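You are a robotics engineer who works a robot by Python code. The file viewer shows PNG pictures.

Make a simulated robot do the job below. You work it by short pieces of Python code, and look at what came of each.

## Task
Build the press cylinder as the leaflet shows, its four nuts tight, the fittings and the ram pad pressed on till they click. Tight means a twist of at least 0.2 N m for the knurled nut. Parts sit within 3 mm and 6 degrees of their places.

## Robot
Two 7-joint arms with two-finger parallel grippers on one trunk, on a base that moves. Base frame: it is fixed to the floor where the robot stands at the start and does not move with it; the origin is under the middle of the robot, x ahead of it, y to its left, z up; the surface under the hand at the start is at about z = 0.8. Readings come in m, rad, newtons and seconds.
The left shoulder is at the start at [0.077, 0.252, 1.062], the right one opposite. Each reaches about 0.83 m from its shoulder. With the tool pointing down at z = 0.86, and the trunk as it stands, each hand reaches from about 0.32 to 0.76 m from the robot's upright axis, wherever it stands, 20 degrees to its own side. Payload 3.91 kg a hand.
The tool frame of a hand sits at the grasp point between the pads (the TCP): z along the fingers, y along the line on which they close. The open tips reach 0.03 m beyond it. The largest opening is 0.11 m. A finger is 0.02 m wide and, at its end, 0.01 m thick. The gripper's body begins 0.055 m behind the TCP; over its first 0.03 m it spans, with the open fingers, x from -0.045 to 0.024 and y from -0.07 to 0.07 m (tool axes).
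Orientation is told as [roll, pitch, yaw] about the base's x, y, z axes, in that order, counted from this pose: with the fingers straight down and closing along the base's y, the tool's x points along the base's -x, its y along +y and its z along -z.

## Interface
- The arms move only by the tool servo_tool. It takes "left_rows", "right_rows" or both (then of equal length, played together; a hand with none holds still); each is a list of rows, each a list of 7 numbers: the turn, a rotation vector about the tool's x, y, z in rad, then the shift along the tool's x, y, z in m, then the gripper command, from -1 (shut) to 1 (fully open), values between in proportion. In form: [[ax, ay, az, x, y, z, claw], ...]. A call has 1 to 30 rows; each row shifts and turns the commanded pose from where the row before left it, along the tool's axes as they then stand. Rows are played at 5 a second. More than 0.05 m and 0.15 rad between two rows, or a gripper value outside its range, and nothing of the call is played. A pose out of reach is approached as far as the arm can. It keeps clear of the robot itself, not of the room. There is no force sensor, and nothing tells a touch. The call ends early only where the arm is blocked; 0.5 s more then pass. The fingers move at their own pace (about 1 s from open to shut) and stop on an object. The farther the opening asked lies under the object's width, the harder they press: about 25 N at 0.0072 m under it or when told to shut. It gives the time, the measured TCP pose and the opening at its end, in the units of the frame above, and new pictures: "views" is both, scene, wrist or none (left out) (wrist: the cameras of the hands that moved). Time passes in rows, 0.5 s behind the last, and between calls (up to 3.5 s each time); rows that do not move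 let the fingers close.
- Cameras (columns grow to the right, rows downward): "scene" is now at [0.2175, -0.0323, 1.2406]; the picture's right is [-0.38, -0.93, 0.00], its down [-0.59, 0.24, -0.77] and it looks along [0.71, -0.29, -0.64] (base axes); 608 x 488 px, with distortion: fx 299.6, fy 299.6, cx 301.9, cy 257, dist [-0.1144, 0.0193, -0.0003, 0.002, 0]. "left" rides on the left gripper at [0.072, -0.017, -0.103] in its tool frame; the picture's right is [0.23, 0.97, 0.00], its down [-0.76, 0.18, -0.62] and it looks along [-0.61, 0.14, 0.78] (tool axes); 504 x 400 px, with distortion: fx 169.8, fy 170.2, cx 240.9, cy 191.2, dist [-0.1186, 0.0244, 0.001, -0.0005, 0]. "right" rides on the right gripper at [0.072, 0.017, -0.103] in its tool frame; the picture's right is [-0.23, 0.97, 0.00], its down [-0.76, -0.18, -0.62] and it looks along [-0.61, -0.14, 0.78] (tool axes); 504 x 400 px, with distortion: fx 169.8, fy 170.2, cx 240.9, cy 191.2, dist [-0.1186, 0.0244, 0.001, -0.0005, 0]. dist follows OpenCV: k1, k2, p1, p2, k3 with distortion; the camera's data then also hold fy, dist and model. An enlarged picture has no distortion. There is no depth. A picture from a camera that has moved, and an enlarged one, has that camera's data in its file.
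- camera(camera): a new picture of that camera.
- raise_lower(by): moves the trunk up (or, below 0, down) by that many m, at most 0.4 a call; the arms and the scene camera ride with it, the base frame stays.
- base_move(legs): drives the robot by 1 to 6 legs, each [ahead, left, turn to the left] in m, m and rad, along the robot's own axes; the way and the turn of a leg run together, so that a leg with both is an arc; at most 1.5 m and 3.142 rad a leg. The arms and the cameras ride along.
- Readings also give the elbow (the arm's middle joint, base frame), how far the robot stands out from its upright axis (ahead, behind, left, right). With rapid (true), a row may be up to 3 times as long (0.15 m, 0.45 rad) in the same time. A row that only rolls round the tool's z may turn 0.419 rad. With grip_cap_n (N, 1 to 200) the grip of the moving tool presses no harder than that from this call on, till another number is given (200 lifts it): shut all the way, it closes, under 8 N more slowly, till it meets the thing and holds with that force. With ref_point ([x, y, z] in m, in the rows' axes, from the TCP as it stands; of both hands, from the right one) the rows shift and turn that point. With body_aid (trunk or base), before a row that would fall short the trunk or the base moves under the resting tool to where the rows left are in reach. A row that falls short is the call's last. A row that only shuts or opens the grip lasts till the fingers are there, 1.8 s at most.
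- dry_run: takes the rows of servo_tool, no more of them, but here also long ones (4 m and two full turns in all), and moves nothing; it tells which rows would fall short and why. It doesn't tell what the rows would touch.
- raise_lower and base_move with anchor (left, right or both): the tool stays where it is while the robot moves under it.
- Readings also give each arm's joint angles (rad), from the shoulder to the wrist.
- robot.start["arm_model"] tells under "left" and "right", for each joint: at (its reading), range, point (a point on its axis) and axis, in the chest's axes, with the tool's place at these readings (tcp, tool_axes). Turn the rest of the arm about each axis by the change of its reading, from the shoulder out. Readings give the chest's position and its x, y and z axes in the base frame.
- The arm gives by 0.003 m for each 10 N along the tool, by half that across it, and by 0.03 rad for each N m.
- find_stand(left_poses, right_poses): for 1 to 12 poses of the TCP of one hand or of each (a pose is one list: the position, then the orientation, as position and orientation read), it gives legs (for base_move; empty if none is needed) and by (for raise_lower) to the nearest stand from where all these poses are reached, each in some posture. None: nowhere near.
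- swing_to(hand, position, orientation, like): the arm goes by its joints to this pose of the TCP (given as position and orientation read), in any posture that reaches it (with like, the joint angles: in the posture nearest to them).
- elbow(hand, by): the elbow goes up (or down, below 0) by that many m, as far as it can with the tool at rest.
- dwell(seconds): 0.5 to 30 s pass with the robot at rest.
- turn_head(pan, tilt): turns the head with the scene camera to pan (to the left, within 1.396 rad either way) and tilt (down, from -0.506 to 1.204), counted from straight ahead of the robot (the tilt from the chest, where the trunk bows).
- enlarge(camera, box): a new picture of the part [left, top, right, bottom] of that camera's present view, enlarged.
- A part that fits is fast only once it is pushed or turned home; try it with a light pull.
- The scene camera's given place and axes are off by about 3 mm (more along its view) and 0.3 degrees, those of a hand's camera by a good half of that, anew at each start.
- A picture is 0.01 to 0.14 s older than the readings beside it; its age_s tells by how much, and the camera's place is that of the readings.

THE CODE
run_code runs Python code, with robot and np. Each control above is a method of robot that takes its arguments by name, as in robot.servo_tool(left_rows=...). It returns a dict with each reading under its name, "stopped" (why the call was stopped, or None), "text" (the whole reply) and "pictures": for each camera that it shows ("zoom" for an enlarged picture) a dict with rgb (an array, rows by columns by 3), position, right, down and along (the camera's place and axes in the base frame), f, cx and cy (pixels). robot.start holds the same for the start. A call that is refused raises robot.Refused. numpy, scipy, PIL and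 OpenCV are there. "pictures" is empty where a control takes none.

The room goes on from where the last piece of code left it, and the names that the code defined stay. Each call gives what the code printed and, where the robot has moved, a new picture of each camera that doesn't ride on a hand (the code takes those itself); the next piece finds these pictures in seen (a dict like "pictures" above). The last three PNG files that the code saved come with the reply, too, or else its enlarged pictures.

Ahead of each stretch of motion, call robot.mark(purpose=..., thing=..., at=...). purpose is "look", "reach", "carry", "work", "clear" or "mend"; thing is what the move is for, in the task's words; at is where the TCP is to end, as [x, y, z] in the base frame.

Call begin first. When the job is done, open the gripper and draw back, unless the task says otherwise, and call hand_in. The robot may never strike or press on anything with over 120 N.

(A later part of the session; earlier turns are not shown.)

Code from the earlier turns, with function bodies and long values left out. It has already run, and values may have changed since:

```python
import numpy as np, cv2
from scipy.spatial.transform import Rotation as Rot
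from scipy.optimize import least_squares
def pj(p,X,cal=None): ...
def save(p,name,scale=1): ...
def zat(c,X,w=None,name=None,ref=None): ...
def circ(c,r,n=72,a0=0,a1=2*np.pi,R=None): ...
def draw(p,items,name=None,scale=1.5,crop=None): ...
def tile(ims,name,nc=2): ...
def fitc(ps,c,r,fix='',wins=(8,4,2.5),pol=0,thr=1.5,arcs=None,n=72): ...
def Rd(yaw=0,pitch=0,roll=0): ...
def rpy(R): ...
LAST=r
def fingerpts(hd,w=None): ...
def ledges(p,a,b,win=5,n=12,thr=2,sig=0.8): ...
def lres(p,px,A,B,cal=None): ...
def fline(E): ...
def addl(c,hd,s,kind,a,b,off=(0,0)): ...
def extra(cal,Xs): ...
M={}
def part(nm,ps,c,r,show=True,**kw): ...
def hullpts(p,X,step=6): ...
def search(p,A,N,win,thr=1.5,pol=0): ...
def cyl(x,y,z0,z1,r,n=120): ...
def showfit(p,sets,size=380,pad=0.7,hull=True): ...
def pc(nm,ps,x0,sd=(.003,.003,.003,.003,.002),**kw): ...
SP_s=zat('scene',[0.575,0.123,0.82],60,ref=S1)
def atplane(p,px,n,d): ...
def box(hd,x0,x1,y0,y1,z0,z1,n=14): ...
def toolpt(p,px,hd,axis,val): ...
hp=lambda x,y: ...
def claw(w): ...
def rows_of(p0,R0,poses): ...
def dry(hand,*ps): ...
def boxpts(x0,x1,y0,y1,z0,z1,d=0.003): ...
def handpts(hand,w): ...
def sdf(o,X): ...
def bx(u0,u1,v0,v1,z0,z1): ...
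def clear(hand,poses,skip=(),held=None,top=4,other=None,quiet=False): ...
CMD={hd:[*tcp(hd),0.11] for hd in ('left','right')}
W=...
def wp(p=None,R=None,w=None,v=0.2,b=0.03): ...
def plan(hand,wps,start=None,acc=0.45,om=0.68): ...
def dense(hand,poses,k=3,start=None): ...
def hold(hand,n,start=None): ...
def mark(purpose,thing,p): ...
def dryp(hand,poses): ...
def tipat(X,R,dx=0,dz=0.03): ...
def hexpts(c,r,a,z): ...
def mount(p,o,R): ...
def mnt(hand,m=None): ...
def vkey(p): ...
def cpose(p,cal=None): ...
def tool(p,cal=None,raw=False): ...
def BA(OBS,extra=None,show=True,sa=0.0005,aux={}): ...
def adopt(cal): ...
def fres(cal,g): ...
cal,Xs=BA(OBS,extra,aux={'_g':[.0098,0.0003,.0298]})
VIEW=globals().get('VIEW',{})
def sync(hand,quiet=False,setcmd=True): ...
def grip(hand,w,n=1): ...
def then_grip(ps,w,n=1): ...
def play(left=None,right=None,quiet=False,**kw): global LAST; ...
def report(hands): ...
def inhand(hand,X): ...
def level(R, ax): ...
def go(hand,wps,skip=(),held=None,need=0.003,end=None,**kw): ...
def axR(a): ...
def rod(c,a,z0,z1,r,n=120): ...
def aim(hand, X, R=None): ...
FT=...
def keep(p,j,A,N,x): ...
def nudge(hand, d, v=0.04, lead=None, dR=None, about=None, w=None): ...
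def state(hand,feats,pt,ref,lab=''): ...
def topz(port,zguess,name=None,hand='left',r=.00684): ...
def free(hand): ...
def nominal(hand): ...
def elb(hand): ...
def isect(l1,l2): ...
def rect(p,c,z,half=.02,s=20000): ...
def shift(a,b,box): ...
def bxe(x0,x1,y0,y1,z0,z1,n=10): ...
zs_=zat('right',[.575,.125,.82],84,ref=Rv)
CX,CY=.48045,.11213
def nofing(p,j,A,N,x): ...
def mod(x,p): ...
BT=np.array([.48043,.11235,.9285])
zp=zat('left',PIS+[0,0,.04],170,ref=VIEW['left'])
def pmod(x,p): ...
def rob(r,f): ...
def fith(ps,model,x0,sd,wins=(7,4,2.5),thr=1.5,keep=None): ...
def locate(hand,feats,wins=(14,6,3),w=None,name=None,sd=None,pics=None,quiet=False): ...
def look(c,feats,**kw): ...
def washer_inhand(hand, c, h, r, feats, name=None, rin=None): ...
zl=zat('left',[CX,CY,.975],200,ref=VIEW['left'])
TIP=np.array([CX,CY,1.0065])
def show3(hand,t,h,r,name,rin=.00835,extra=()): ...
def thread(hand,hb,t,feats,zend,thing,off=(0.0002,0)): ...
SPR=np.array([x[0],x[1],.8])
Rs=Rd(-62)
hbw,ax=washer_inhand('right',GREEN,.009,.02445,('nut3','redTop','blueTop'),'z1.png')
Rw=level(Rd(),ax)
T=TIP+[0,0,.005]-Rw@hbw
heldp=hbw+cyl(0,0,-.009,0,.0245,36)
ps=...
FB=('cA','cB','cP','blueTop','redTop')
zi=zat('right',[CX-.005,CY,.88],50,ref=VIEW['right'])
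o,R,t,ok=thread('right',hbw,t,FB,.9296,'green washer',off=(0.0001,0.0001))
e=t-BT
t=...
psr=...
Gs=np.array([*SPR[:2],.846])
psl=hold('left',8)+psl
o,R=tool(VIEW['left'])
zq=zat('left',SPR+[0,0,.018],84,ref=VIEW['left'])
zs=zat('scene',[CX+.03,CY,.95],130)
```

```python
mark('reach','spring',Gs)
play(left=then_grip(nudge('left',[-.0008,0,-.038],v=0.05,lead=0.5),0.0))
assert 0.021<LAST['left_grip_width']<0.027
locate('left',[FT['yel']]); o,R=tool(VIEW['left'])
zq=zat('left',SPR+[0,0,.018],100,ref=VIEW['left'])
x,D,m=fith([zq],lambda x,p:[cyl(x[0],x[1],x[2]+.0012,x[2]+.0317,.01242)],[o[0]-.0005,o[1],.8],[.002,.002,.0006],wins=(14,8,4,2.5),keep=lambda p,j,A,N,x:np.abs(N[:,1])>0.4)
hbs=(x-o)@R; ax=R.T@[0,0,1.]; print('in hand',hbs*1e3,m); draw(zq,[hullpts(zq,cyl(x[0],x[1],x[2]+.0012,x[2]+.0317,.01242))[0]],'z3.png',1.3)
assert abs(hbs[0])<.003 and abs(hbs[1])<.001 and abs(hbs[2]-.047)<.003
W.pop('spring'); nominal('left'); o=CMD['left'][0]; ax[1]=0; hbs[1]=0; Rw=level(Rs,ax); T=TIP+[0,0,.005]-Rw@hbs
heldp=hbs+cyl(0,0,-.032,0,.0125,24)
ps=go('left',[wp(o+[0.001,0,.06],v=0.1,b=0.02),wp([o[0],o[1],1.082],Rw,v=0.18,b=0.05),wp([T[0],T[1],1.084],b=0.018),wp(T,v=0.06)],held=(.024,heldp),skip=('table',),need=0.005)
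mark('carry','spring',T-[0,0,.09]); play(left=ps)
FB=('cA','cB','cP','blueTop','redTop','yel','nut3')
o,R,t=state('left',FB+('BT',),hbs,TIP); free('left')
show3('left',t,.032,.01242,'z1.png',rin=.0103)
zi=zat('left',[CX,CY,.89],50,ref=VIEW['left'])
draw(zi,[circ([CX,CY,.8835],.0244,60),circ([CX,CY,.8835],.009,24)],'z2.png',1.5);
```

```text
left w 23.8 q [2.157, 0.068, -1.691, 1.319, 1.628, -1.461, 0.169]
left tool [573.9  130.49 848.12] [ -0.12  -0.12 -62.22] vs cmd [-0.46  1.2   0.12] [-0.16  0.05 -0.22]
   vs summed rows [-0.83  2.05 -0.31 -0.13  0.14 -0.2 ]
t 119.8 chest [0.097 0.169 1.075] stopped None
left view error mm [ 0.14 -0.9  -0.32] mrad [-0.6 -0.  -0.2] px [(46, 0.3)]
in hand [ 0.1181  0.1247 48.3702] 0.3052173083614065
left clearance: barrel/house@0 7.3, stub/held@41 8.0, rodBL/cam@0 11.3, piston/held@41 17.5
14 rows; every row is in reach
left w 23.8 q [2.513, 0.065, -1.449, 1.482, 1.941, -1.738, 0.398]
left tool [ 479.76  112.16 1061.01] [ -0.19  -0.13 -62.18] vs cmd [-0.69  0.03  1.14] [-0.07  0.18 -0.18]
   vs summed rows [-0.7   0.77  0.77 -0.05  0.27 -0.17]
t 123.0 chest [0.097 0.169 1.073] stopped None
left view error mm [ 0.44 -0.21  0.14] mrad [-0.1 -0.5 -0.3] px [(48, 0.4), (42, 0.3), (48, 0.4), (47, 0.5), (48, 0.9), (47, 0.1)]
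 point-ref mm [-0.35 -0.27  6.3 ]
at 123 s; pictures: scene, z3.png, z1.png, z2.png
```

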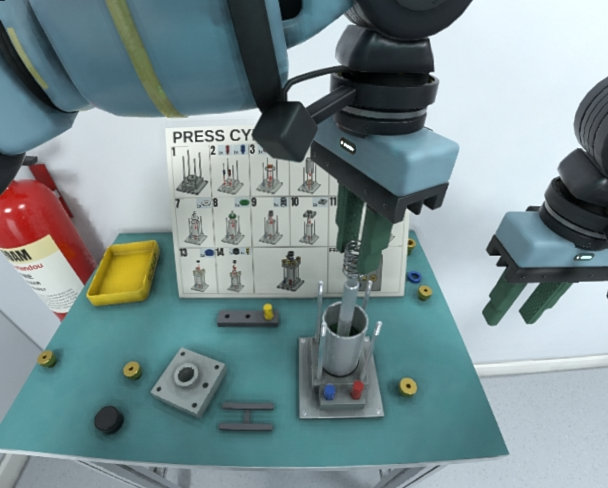

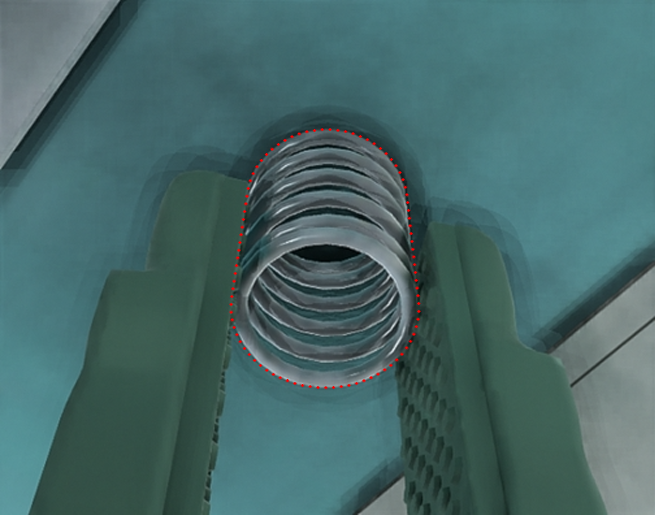

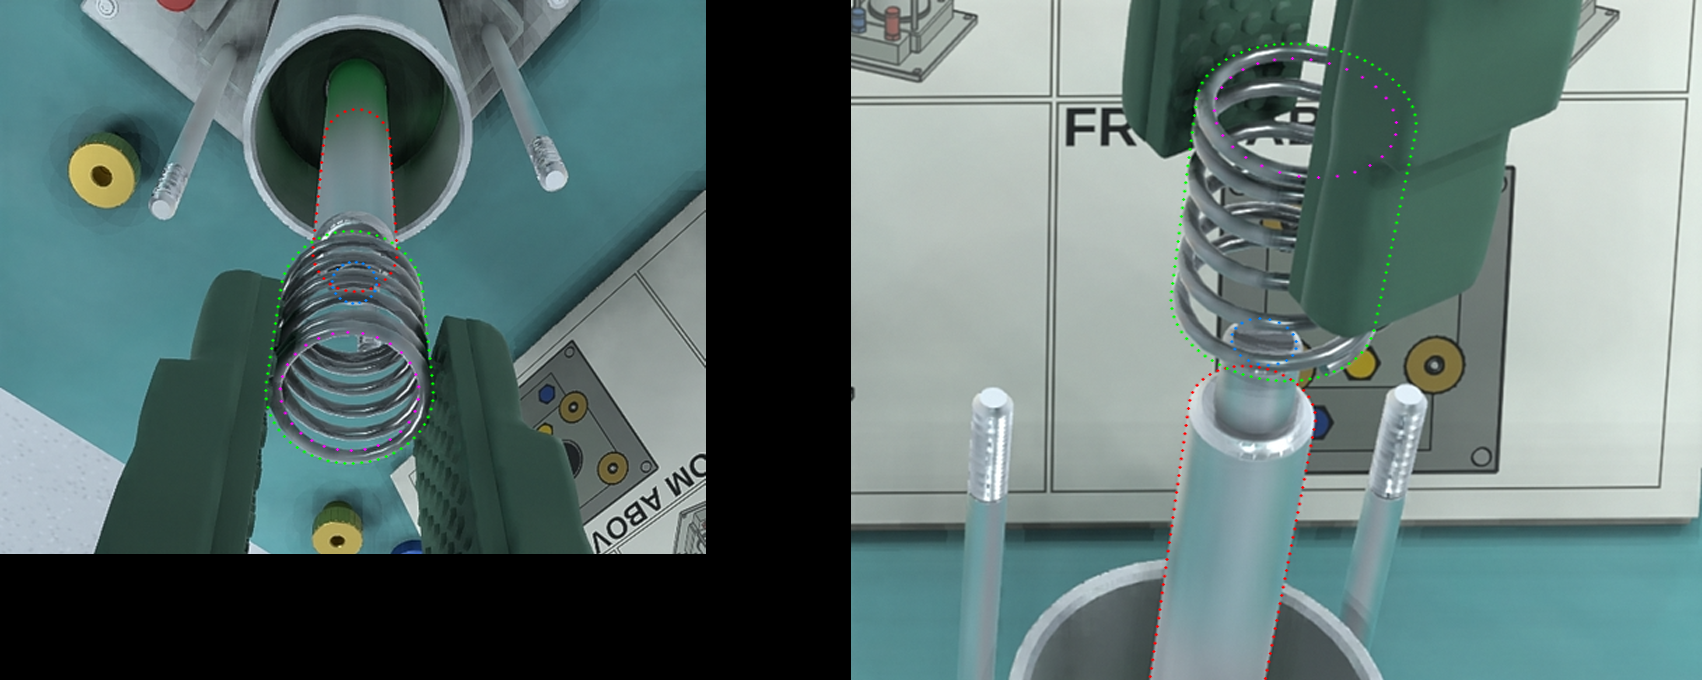

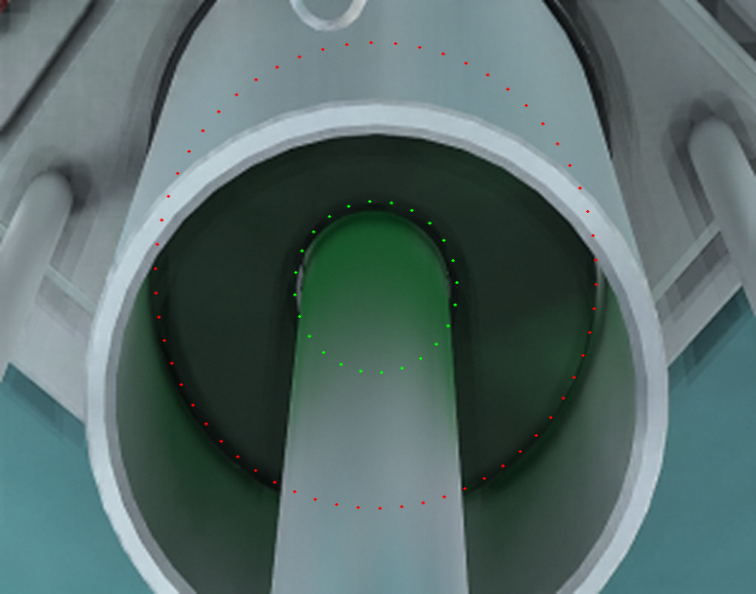

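```python
e=t-TIP; p=CMD['left'][0]; d=np.array([-e[0],-e[1]*.5,.9135-t[2]])
mark('carry','spring',o+d)
play(left=plan('left',[wp(p+d*[1,1,.08],v=0.03,b=0.002),wp(p+d*[1,1,.3],v=0.04,b=0.002),wp(p+d*[1,1,.9],v=0.08,b=0.002),wp(p+d,v=0.04)]))
o,R,t=state('left',FB,hbs,np.array([CX,CY,.9135]))
show3('left',t,.032,.01242,'z1.png',rin=.0103)
H4=np.array([Xs[k] for k in ('cA','cB','cC','cD')]); CAPC=H4.mean(0); 
v1=(H4[1]-H4[0])+(H4[2]-H4[3]); v2=(H4[3]-H4[0])+(H4[2]-H4[1])
capyaw=(np.degrees(np.arctan2(v1[1],v1[0]))+np.degrees(np.arctan2(v2[1],v2[0]))-90)/2; print(CAPC*1e3,capyaw,(Xs['cP']-CAPC)*1e3)
```

```text
left w 23.8 q [2.379, 0.089, -1.578, 1.618, 1.815, -1.573, 0.452]
left tool [479.94 112.71 959.62] [ -0.12  -0.2  -62.22] vs cmd [-0.85  0.44 -0.95] [-0.1   0.08 -0.23]
   vs summed rows [-1.03  1.22 -1.3  -0.08  0.18 -0.22]
t 125.5 chest [0.097 0.169 1.072] stopped None
left view error mm [ 0.42 -0.98  0.65] mrad [-1.2 -0.5 -0.1] px [(47, 0.3), (47, 0.4), (46, 0.2), (48, 1.3)]
 point-ref mm [-0.07 -0.68 -1.51]
[450.9992 328.8308 825.3687] -19.720451690425563 [ -9.8774 -27.3322   0.0123]
at 125 s; pictures: scene, z1.png
```

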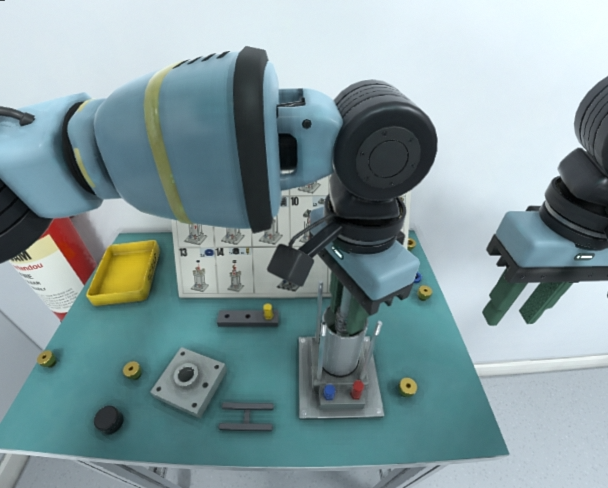

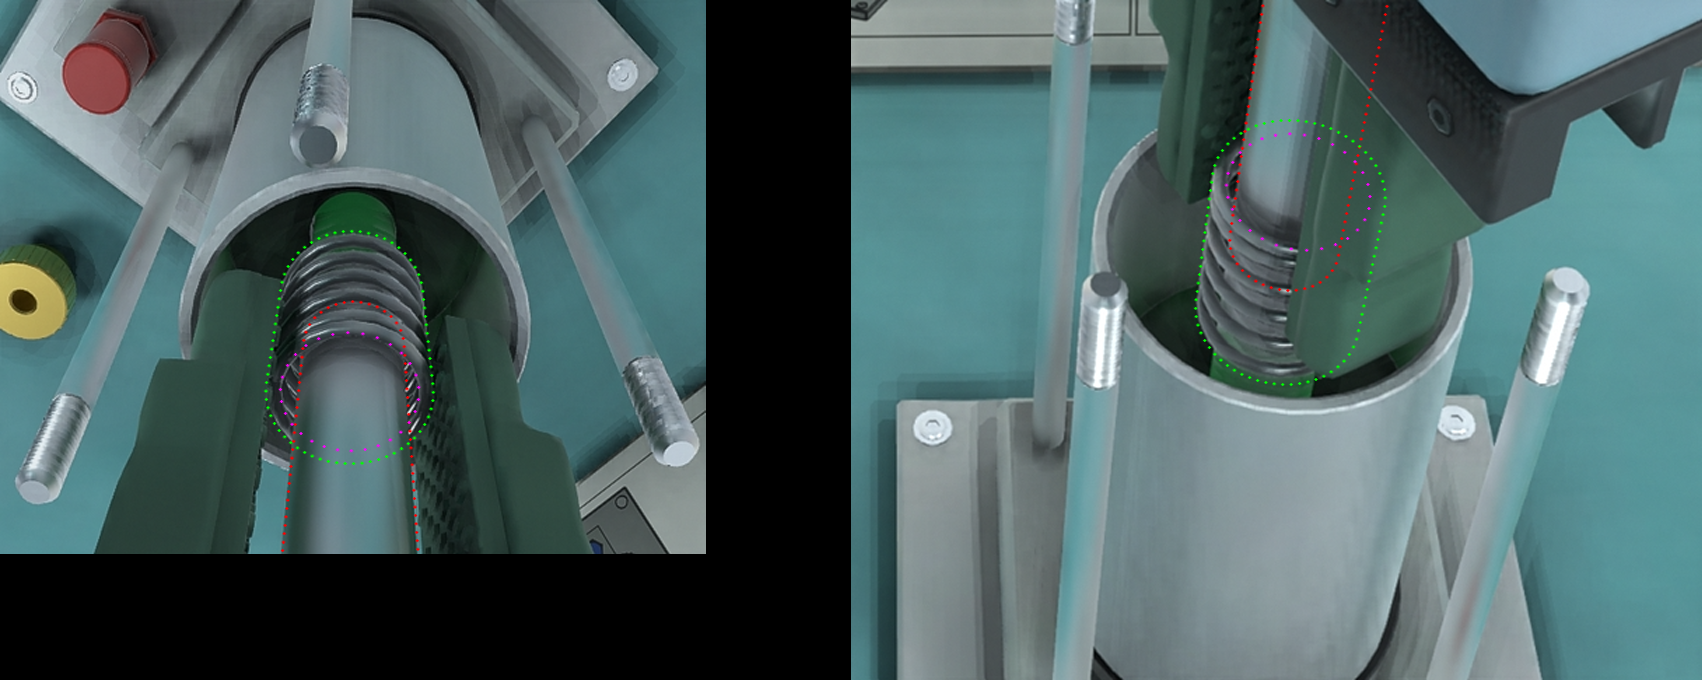

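```python
nominal('left'); o=CMD['left'][0].copy(); Rc_=Rd(capyaw); Gc=np.array([*CAPC[:2],.8398])
ps=go('left',[wp(o+[0,0,.0015],w=0.032,b=0.001),wp(o+[0,0,.105],w=0.036,v=0.16,b=0.02),wp([*CAPC[:2]+[0.005,-.02],1.03],Rc_,0.09,b=0.07),wp(Gc+[0,0,.04],w=0.092,v=0.16)],skip=('piston','stub','barrel'))
clear('left',dense('left',ps)[3:],top=3)
mark('reach','cap',Gc); play(left=ps)
locate('left',[FT[k] for k in ('cA','cB','cC','cD','cP')],name='z1.png'); free('left'); o,R=tool(VIEW['left']); print(o*1e3,rpy(R))
look('scene',('blueTop','redTop','nut3','yel','BT'),w=70)
zs=zat('scene',[CX,CY,.925],80,ref=VIEW['scene']); draw(zs,[circ([CX,CY,.9155],.0125,40)],'z2.png',1.5);
```

```text
left clearance: rodBL/finger@6 6.3, rodFR/finger@6 7.0, cap/finger@50 25.1, rodFL/finger@4 27.4
17 rows; every row is in reach
left clearance: piston/finger@0 2.5, barrel/finger@0 4.2, stub/finger@0 5.1
left w 92.3 q [2.306, 0.756, -1.737, 2.19, 1.646, -1.461, 1.086]
left tool [450.76 328.42 880.42] [  0.06   0.08 -19.69] vs cmd [-0.24 -0.41  0.62] [0.08 0.05 0.03]
   vs summed rows [-0.58  0.12  0.54  0.09  0.16  0.02]
t 129.4 chest [0.097 0.169 1.073] stopped None
left view error mm [-0.03 -0.82  0.06] mrad [-0.9 -0.   0.2] px [(48, 0.3), (48, 0.7), (48, 0.4), (48, 0.3), (48, 0.3)]
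[450.7371 327.5142 880.4882] [  0.01   0.06 -19.69]
scene view error mm [ 0.13 -0.13 -0.17] mrad [-0.3 -0.2  0.6] px [(47, 0.9), (48, 0.4), (42, 1.6), (46, 0.2), (43, 0.2)]
at 129 s; pictures: scene, z1.png, z2.png
```

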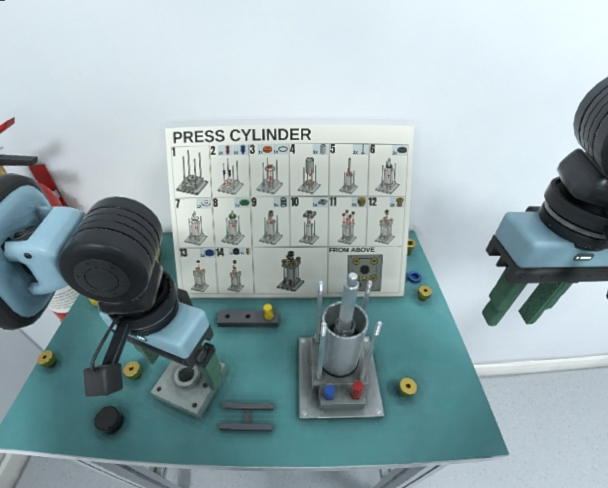

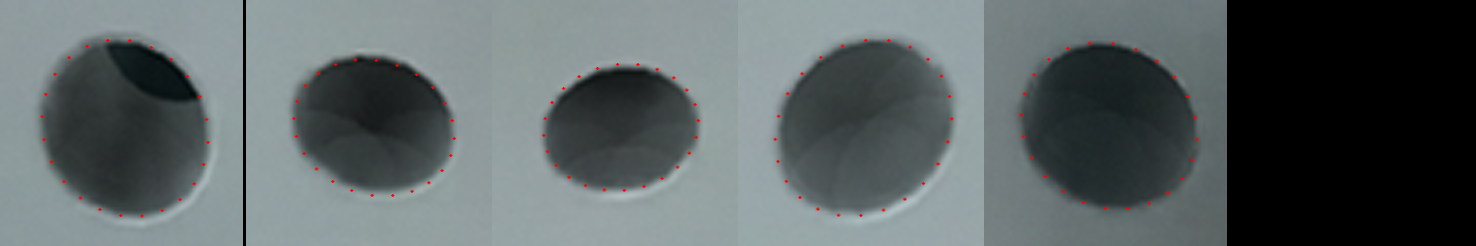

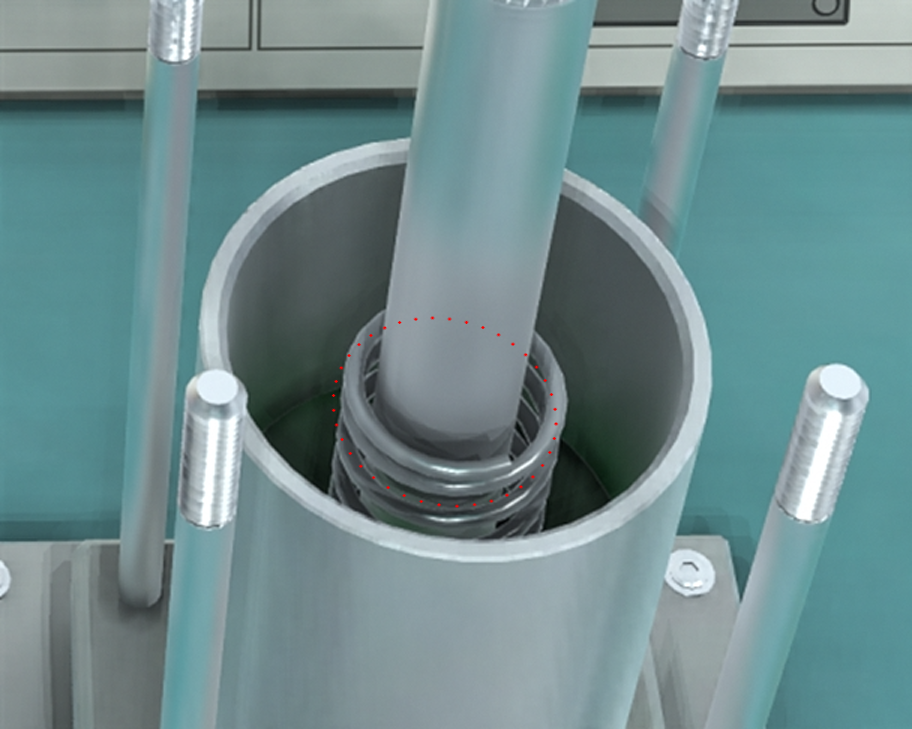

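```python
look('right',('blueTop','redTop','nut3','BT','yel'))
zr=zat('right',[CX,CY,.92],84,ref=VIEW['right'])
c0=np.array([CX+.0018,CY-.0008,.9152])
tile([draw(z,[circ(c0,.0123,40)],scale=1.5) for z in (zs,zr)],'z1.png')
ims=[]; zs2=zat('scene',[CX,CY,.985],90,ref=VIEW['scene']); zr2=zat('right',[CX,CY,.985],110,ref=VIEW['right'])
pc('rodNow',[zs2,zr2],[CX,CY,.94,.9928,.00803],sd=(.002,.002,0,.002,0),wins=(6,3,2)); pc('stubNow',[zs2,zr2],[CX,CY,.997,1.0055,.0049],sd=(.002,.002,0,.002,.001),wins=(6,3,2)); tile(ims,'z2.png',4)
```

```text
right view error mm [ 0.41 -0.2  -0.28] mrad [-0.2 -0.1 -0.5] px [(47, 0.5), (48, 0.5), (48, 0.4), (41, 0.3), (31, 1.1)]
rodNow [480.23 112.25 940.   993.65   8.03] 0.24
stubNow [ 480.25  112.28  997.   1006.      5.03] 0.18
at 129 s; pictures: z1.png, z2.png
```

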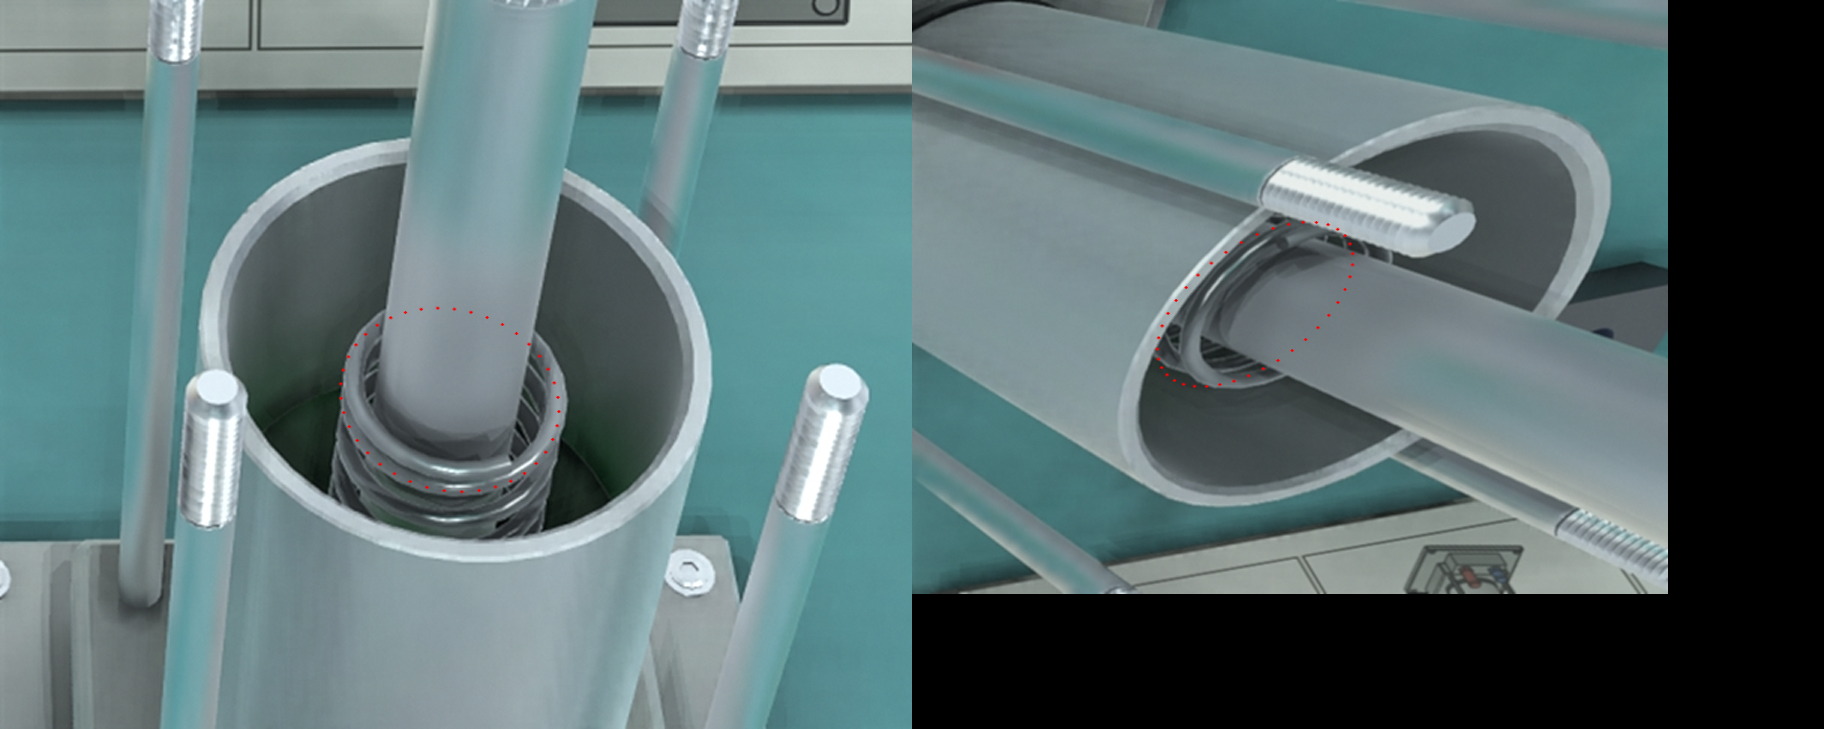

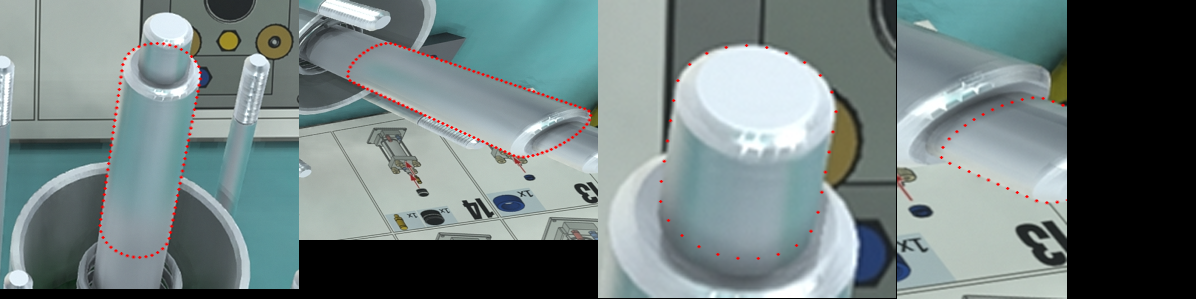

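```python
best=[]
ims=[]
for zz in (.916,.918,.920):
    c=np.array([CX+.0002+(.920-zz)*.4,CY-.0009,zz]); ims+= [showfit(z,[circ(c,.0124,48)],330,hull=False) for z in (zs,zr)]
tile(ims,'z1.png',2)
x,D,m=fith([zs,zr],lambda x,p:[circ(x,.0124,120)],[CX+.0005,CY-.0009,.9185],[.002,.002,.003],wins=(5,3,2),keep=lambda p,j,A,N,x:(np.abs(N[:,0])>.6) if p is zs else (N[:,1]>.3)); print('spring top',(x-[CX,CY,0])*1e3,m)
x,E,m=fitc([zs],[CX,CY,.885],.02445,fix='xyr',wins=(6,3,2),arcs=[(np.radians(-75),np.radians(-40))],thr=0.7,n=30); print('green',x*1e3,m)
g=zs['rgb'].astype(float); g=(np.clip((g/110),0,1)**0.7*255).astype(np.uint8); zz_=dict(zs); zz_['rgb']=g
draw(zz_,[circ([CX,CY,.8846],.02445,90)],'z2.png',1.5)
tile([showfit(z,[circ([*SPR[:2],.8318],.0124,48)],330,hull=False) for z in (SP_s,zs_,zl,zp)],'z3.png',4)
```

```text
spring top [  0.2727  -0.7863 919.7141] 0.293967944284125
green [480.45   112.13   886.1841  24.45  ] 0.15082440339608089
at 129 s; pictures: z1.png, z2.png, z3.png
```

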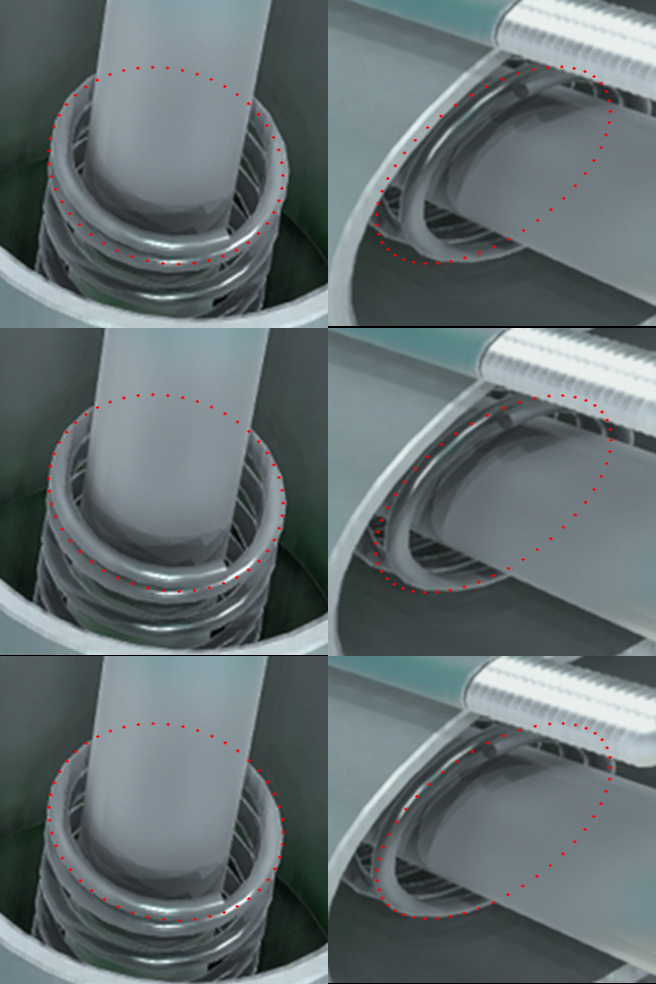

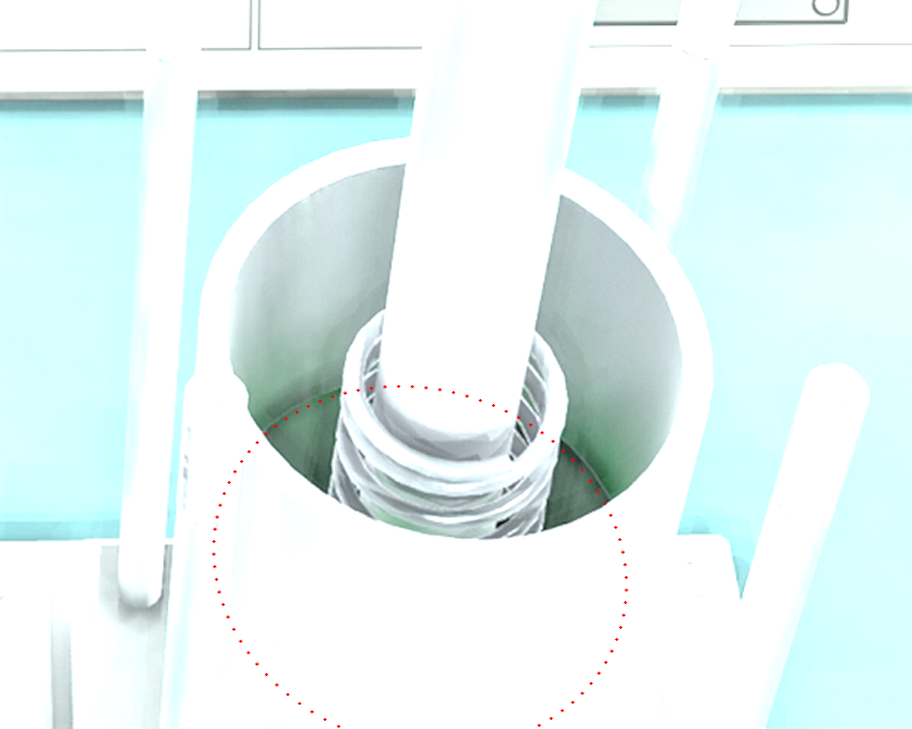

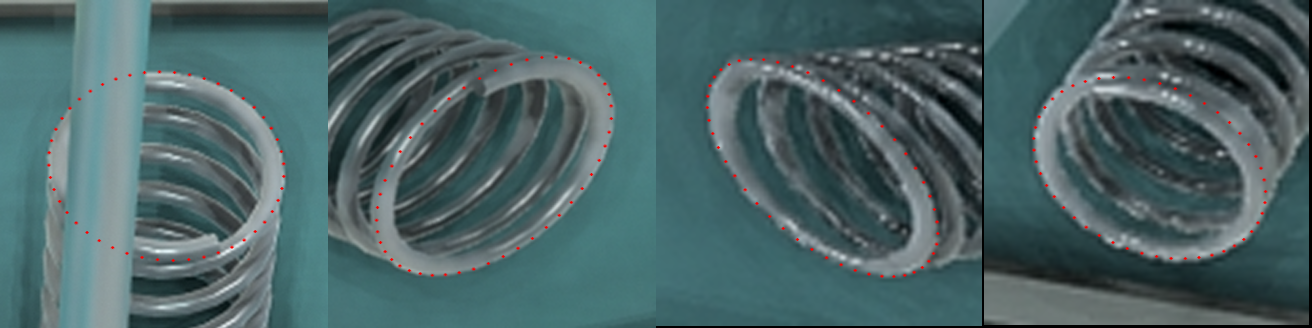

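```python
o,R=tool(VIEW['left']); d=Gc-o
mark('reach','cap',Gc); ps=nudge('left',d,v=0.07,lead=0.5); clear('left',ps,skip=('cap','capboss'))
play(left=then_grip(ps,0.0))
lib19=r'''
def capmodel(x):
    # x: centre of the plate's top, then a rotation vector; holes as (centre, radius)
    R=Rot.from_rotvec(x[3:6]).as_matrix()
    return [(x[:3]+R@q,r) for q,r in [([-.03,.03,0],.00365),([-.03,-.03,0],.00365),([.03,.03,0],.00365),([.03,-.03,0],.00365),([-.029,0,0],.0043)]],R
def fitcap(cams,x0,sd,name=None,wins=(16,8,4,2.5),skip=()):
    x0=np.array(x0,float); x=x0.copy(); sd=np.array(sd); Hs,R=capmodel(x); P_=[]
    for c in cams:
        for j,(q,r) in enumerate(Hs):
            u,v=pj(VIEW[c],q); H,Wd=VIEW[c]['rgb'].shape[:2]
            if (c,j) not in skip and 8<u<Wd-8 and 8<v<H-8: P_.append((zat(c,q,ref=VIEW[c]),j))
    for w in wins:
        Hs,R=capmodel(x); D=[]
        for p,j in P_:
            a,n=hullpts(p,circ(Hs[j][0],Hs[j][1],120,R=R)); D.append((p,j,*search(p,a,n,w,3,pol=1)))
        def data(y):
            Hs,R=capmodel(y); return [(e*n).sum(1)-(pj(p,circ(Hs[j][0],Hs[j][1],90,R=R))@n.T).max(0) for p,j,e,n in D if len(e)]
        x=least_squares(lambda y:np.r_[rob(np.concatenate(data(y)),max(.6,w/5))*.4,(y-x0)/sd],x,x_scale=sd).x
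    print('cap px',[round(float(np.median(np.abs(a))),1) for a in data(x)])
    Hs,R=capmodel(x)
    if name: tile([showfit(p,[circ(Hs[j][0],Hs[j][1],24,R=R)],200,hull=False) for p,j in P_],name,5)
    return x,R
'''
open('lib.py','a').write(lib19); exec(lib19)
locate('left',[FT[k] for k in ('nut2','blueTop','redTop','yel','rackB')]); o,R=tool(VIEW['left'])
xc,Rcap=fitcap(['left'],[*CAPC,0,0,np.radians(capyaw+90)],[.002,.002,.001,.003,.003,.01],'z1.png')
hc=(xc[:3]-o)@R; Rch=R.T@Rcap; print('cap in hand',hc*1e3,np.degrees(xc[3:]),rpy(R)); save(VIEW['left'],'l.png',2)
```

```text
left clearance: H/finger@3 2.9, table/finger@3 9.2, nut2/finger@3 23.8, pad/finger@2 67.8
left w 77.7 q [2.222, 0.752, -1.782, 2.185, 1.538, -1.414, 1.094]
left tool [451.63 328.52 839.44] [ -0.01   0.05 -19.63] vs cmd [ 0.37 -1.63  0.33] [0.   0.05 0.09]
   vs summed rows [-0.05 -1.09  0.3   0.02  0.15  0.09]
t 131.7 chest [0.097 0.169 1.073] stopped None
left view error mm [-0.29  0.05  0.08] mrad [-0.1  0.   0.1] px [(47, 0.6), (17, 0.9)]
cap px [0.3, 0.2, 0.4, 0.4, 0.5]
cap in hand [ 0.3487 -0.0138 13.6326] [-0.0233  0.0398 70.2608] [ -0.02   0.04 -19.62]
at 132 s; pictures: scene, z1.png, l.png
```

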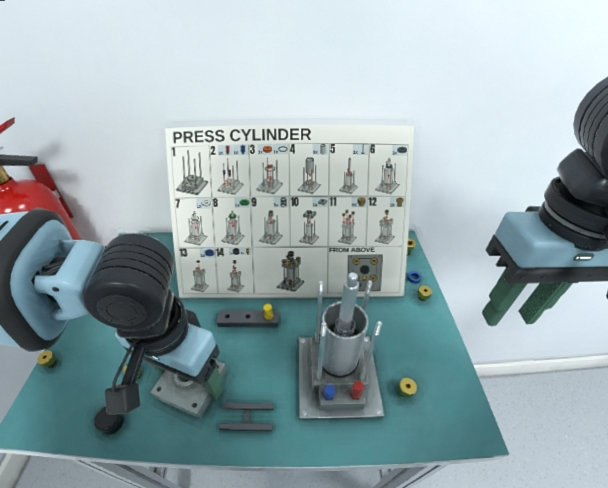

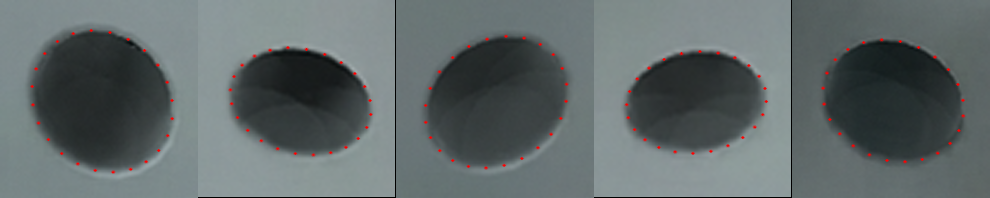

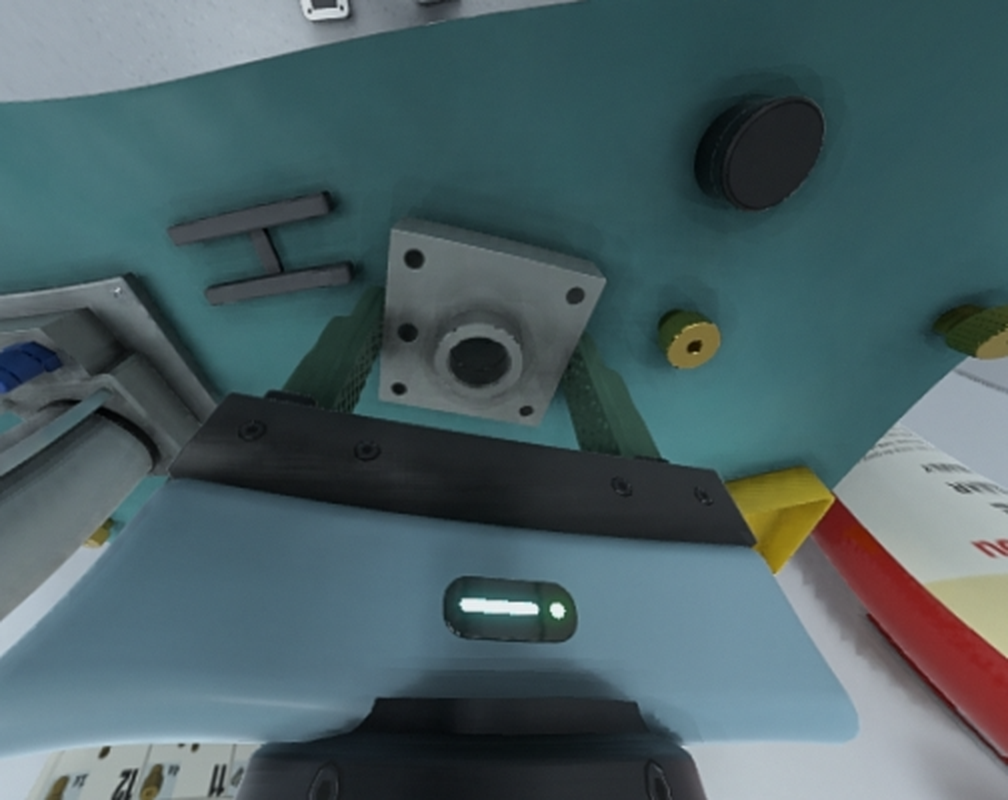

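```python
W.pop('cap'); W.pop('capboss'); RCT=Rot.from_euler('z',0.15,degrees=True).as_matrix()
Rw=RCT@Rch.T; print(rpy(Rw)); nominal('left'); o=CMD['left'][0]; T=np.array([CX,CY,1.037])-Rw@hc
heldp=hc+np.r_[boxpts(-.039,.039,-.039,.039,-.02,0,.005),cyl(0,0,-.0253,-.02,.0245,36)]@Rch.T
ps=go('left',[wp(o+[0,0,.06],v=0.12,b=0.04),wp([.47,.25,1.068],Rd(-70),v=0.18,b=0.06),wp([T[0],T[1],1.074],Rw,v=0.16,b=0.02),wp(T,v=0.06)],held=(.0777,heldp),skip=('table','H'))
mark('carry','cap',T-[0,0,.088]); play(left=ps)
FB=('blueTop','redTop','yel','nut3','rackB','nut2')
o,R,t=state('left',FB,hc,np.array([CX,CY,.9485])); free('left')
look('scene',('blueTop','redTop','nut3','yel','rackB'),w=70)
def capnow(name,cams=('left','scene'),skip=()):
    o,R=tool(VIEW['left']); x,Rc=fitcap(cams,[*(o+R@hc),*Rot.from_matrix(R@Rch).as_rotvec()],[.001,.001,.001,.006,.006,.004],name,skip=skip)
    print('cap - seat mm',np.round((x[:3]-[CX,CY,.9485])*1e3,2),'deg',np.round(np.degrees(x[3:]),2),'in hand',np.round((x[:3]-o)@R*1e3,2)); return x,Rc
xc,Rcap=capnow('z1.png'); save(VIEW['left'],'l.png',2)
```

```text
[  0.03   0.04 -89.73]
left clearance: stub/held@47 9.4, piston/held@47 22.4, nut2/finger@0 30.9, rodFL/held@47 49.7
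16 rows; every row is in reach
left w 77.7 q [2.48, 0.061, -1.445, 1.499, 1.911, -1.735, -0.073]
left tool [ 481.2   112.06 1050.64] [ -0.02   0.04 -90.05] vs cmd [0.74 0.29 0.01] [-0.    0.05 -0.32]
   vs summed rows [ 0.43  2.09 -0.8   0.01  0.16 -0.32]
t 135.3 chest [0.098 0.171 1.075] stopped None
left view error mm [-0.66 -1.12 -0.37] mrad [-1.8  1.3  0.1] px [(45, 0.6), (4, 1.0), (47, 0.5)]
 point-ref mm [-0.07 -1.04 88.25]
scene view error mm [ 0.18  0.03 -0.1 ] mrad [-0.8 -0.   0.8] px [(47, 1.1), (48, 0.3), (40, 0.8), (47, 0.3), (48, 0.7)]
cap px [0.6, 0.5, 0.4, 0.4, 0.6, 0.5, 1.2, 0.6, 1.4]
cap - seat mm [-0.04 -1.08 88.37] deg [-0.05  0.18 -0.2 ] in hand [ 0.31  0.02 13.51]
at 135 s; pictures: scene, z1.png, l.png
```

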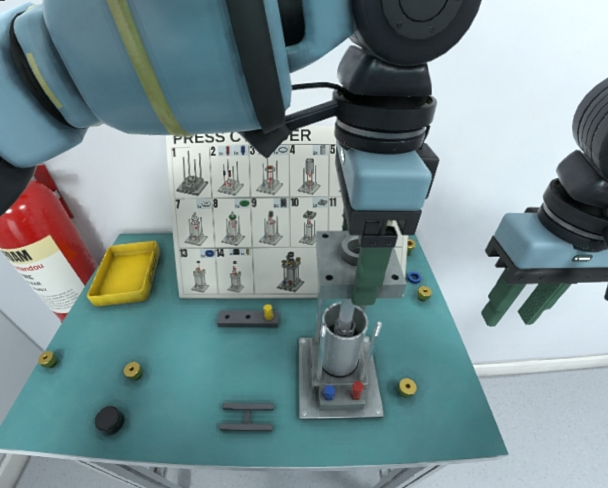

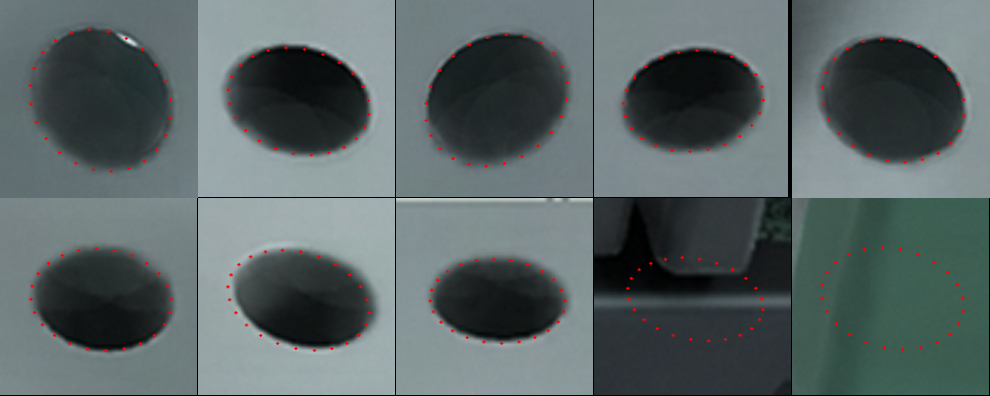

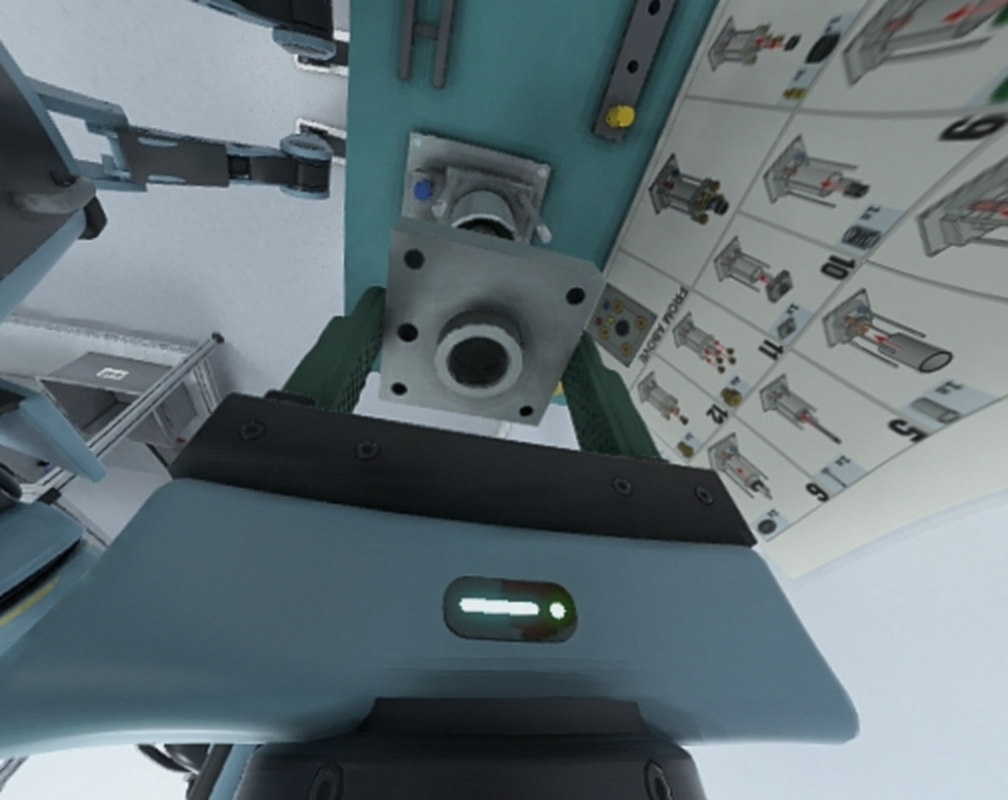

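```python
SEAT=np.array([CX,CY,.9485]); e=xc[:3]-SEAT
dR=RCT@Rcap.T
mark('carry','cap',T-[0,0,.088])
play(left=nudge('left',[-e[0],-e[1]*.8,-(e[2]-.0385)],v=0.05,lead=0.15,dR=dR,about=xc[:3]))
o,R,t=state('left',FB,hc,SEAT); look('scene',('blueTop','redTop','nut3','yel','rackB'),w=70); look('right',('blueTop','redTop','nut3','yel'))
xc,Rcap=capnow('z1.png',cams=('left','scene','right'),skip=(('scene',4),('scene',3)))
zr=zat('right',[CX,CY,.965],150,ref=VIEW['right']); zo=zat('left',[CX,CY+.03,.965],200,ref=VIEW['left']); tile([zr,zo],'z2.png')
```

```text
left w 77.7 q [2.416, 0.082, -1.506, 1.58, 1.847, -1.655, -0.033]
left tool [ 480.73  112.51 1001.24] [  0.37   0.06 -89.52] vs cmd [ 0.28 -0.11  0.48] [-0.04 -0.16 -0.14]
   vs summed rows [-0.13  1.69 -0.04 -0.03 -0.05 -0.14]
t 137.0 chest [0.099 0.17  1.074] stopped None
left view error mm [-0.04 -0.8  -0.26] mrad [-1.   0.2  0.1] px [(47, 0.2), (5, 0.8), (46, 0.2), (12, 2.2)]
 point-ref mm [ 0.3  -0.17 38.92]
scene view error mm [ 0.23 -0.06 -0.21] mrad [-0.5 -0.1  0.7] px [(47, 0.8), (48, 0.4), (42, 1.4), (45, 0.5), (48, 0.9)]
right view error mm [ 0.37 -0.24 -0.12] mrad [-0.3 -0.5 -0.3] px [(47, 0.5), (47, 0.4), (48, 0.4)]
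cap px [0.5, 0.4, 0.4, 0.6, 0.7, 0.4, 0.8, 0.2, 0.6, 0.5, 0.5]
cap - seat mm [ 0.34 -0.09 39.2 ] deg [ 0.04 -0.37  0.4 ] in hand [ 0.44  0.03 13.36]
at 137 s; pictures: scene, z1.png, z2.png
```

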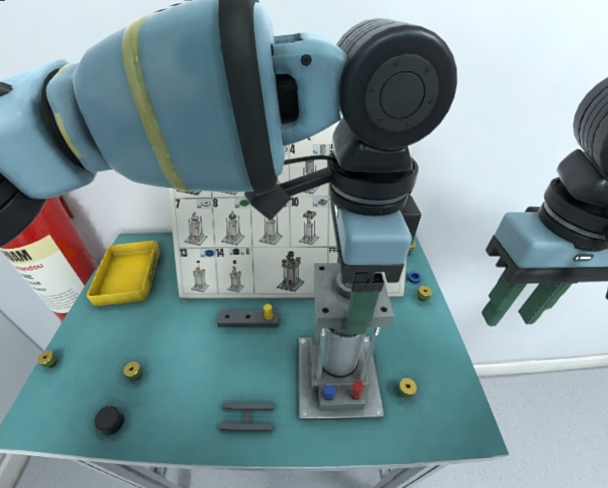

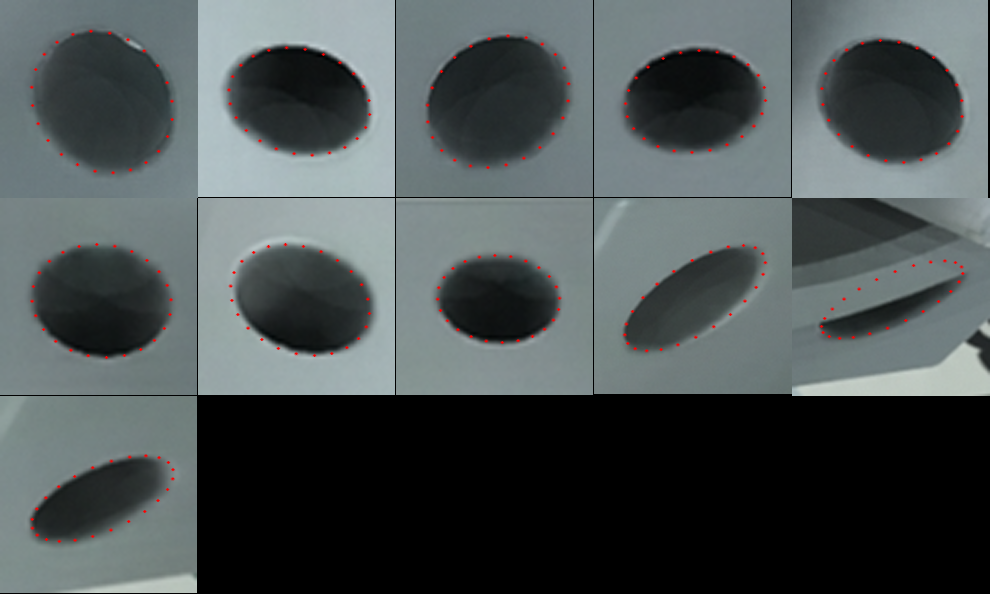

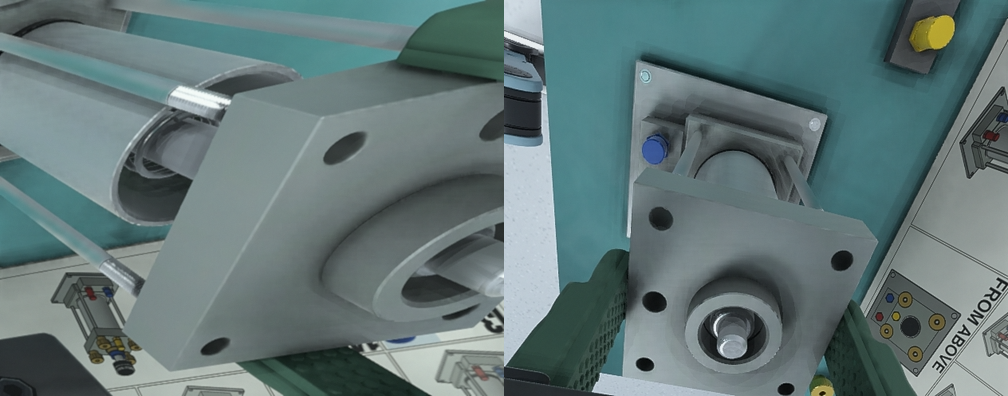

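```python
mark('carry','cap',T-[0,0,.088])
play(left=nudge('left',[-.0002,0,-.010],v=0.02,lead=0.3,dR=Rot.from_rotvec(np.radians([0,.2,-.1])).as_matrix(),about=xc[:3]))
o,R,t=state('left',FB,hc,SEAT); e=t-SEAT
if e[2]<.0305:
    p=CMD['left'][0]; d=np.array([-e[0]*.5,-e[1]*.5,-e[2]])
    play(left=plan('left',[wp(p+d*[1,1,.75],v=0.035,b=0.002),wp(p+d-[0,0,.001],v=0.02)]))
    o,R,t=state('left',FB,hc,SEAT)
look('scene',('blueTop','redTop','nut3','yel','rackB'),w=70)
zr=zat('right',[CX,CY,.94],150); zo=zat('left',[CX,CY+.01,.95],220,ref=VIEW['left']); zs=zat('scene',[CX,CY,.93],110,ref=VIEW['scene']); tile([zr,zo,zs],'z2.png',3)
```

```text
left w 77.7 q [2.396, 0.082, -1.515, 1.585, 1.836, -1.644, -0.031]
left tool [480.99 113.15 990.91] [ -0.08   0.05 -89.51] vs cmd [0.69 0.53 0.15] [-0.05  0.09 -0.03]
   vs summed rows [ 0.27  2.33 -0.28 -0.03  0.2  -0.03]
t 138.0 chest [0.099 0.17  1.074] stopped None
left view error mm [-0.28 -1.4  -0.01] mrad [-1.9  0.6  0. ] px [(47, 0.5), (7, 1.8), (47, 0.3), (20, 2.1)]
 point-ref mm [ 0.15 -0.24 28.9 ]
left w 77.7 q [2.349, 0.087, -1.545, 1.614, 1.789, -1.609, -0.017]
left tool [481.3  113.45 963.73] [ -0.     0.13 -89.48] vs cmd [1.08 0.71 2.87] [ 0.04  0.01 -0.  ]
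   vs summed rows [0.59 2.51 2.8  0.05 0.12 0.  ]
t 139.5 chest [0.098 0.17  1.074] stopped None
left view error mm [-0.36 -1.59 -0.72] mrad [-1.9  0.9  0.1] px [(24, 0.2), (30, 0.4), (47, 0.6)]
 point-ref mm [ 0.38 -0.11  1.  ]
scene view error mm [ 0.16 -0.   -0.09] mrad [-0.6 -0.1  0.6] px [(48, 0.8), (48, 0.3), (41, 1.1), (47, 0.3), (48, 0.9)]
at 140 s; pictures: scene, z2.png
```

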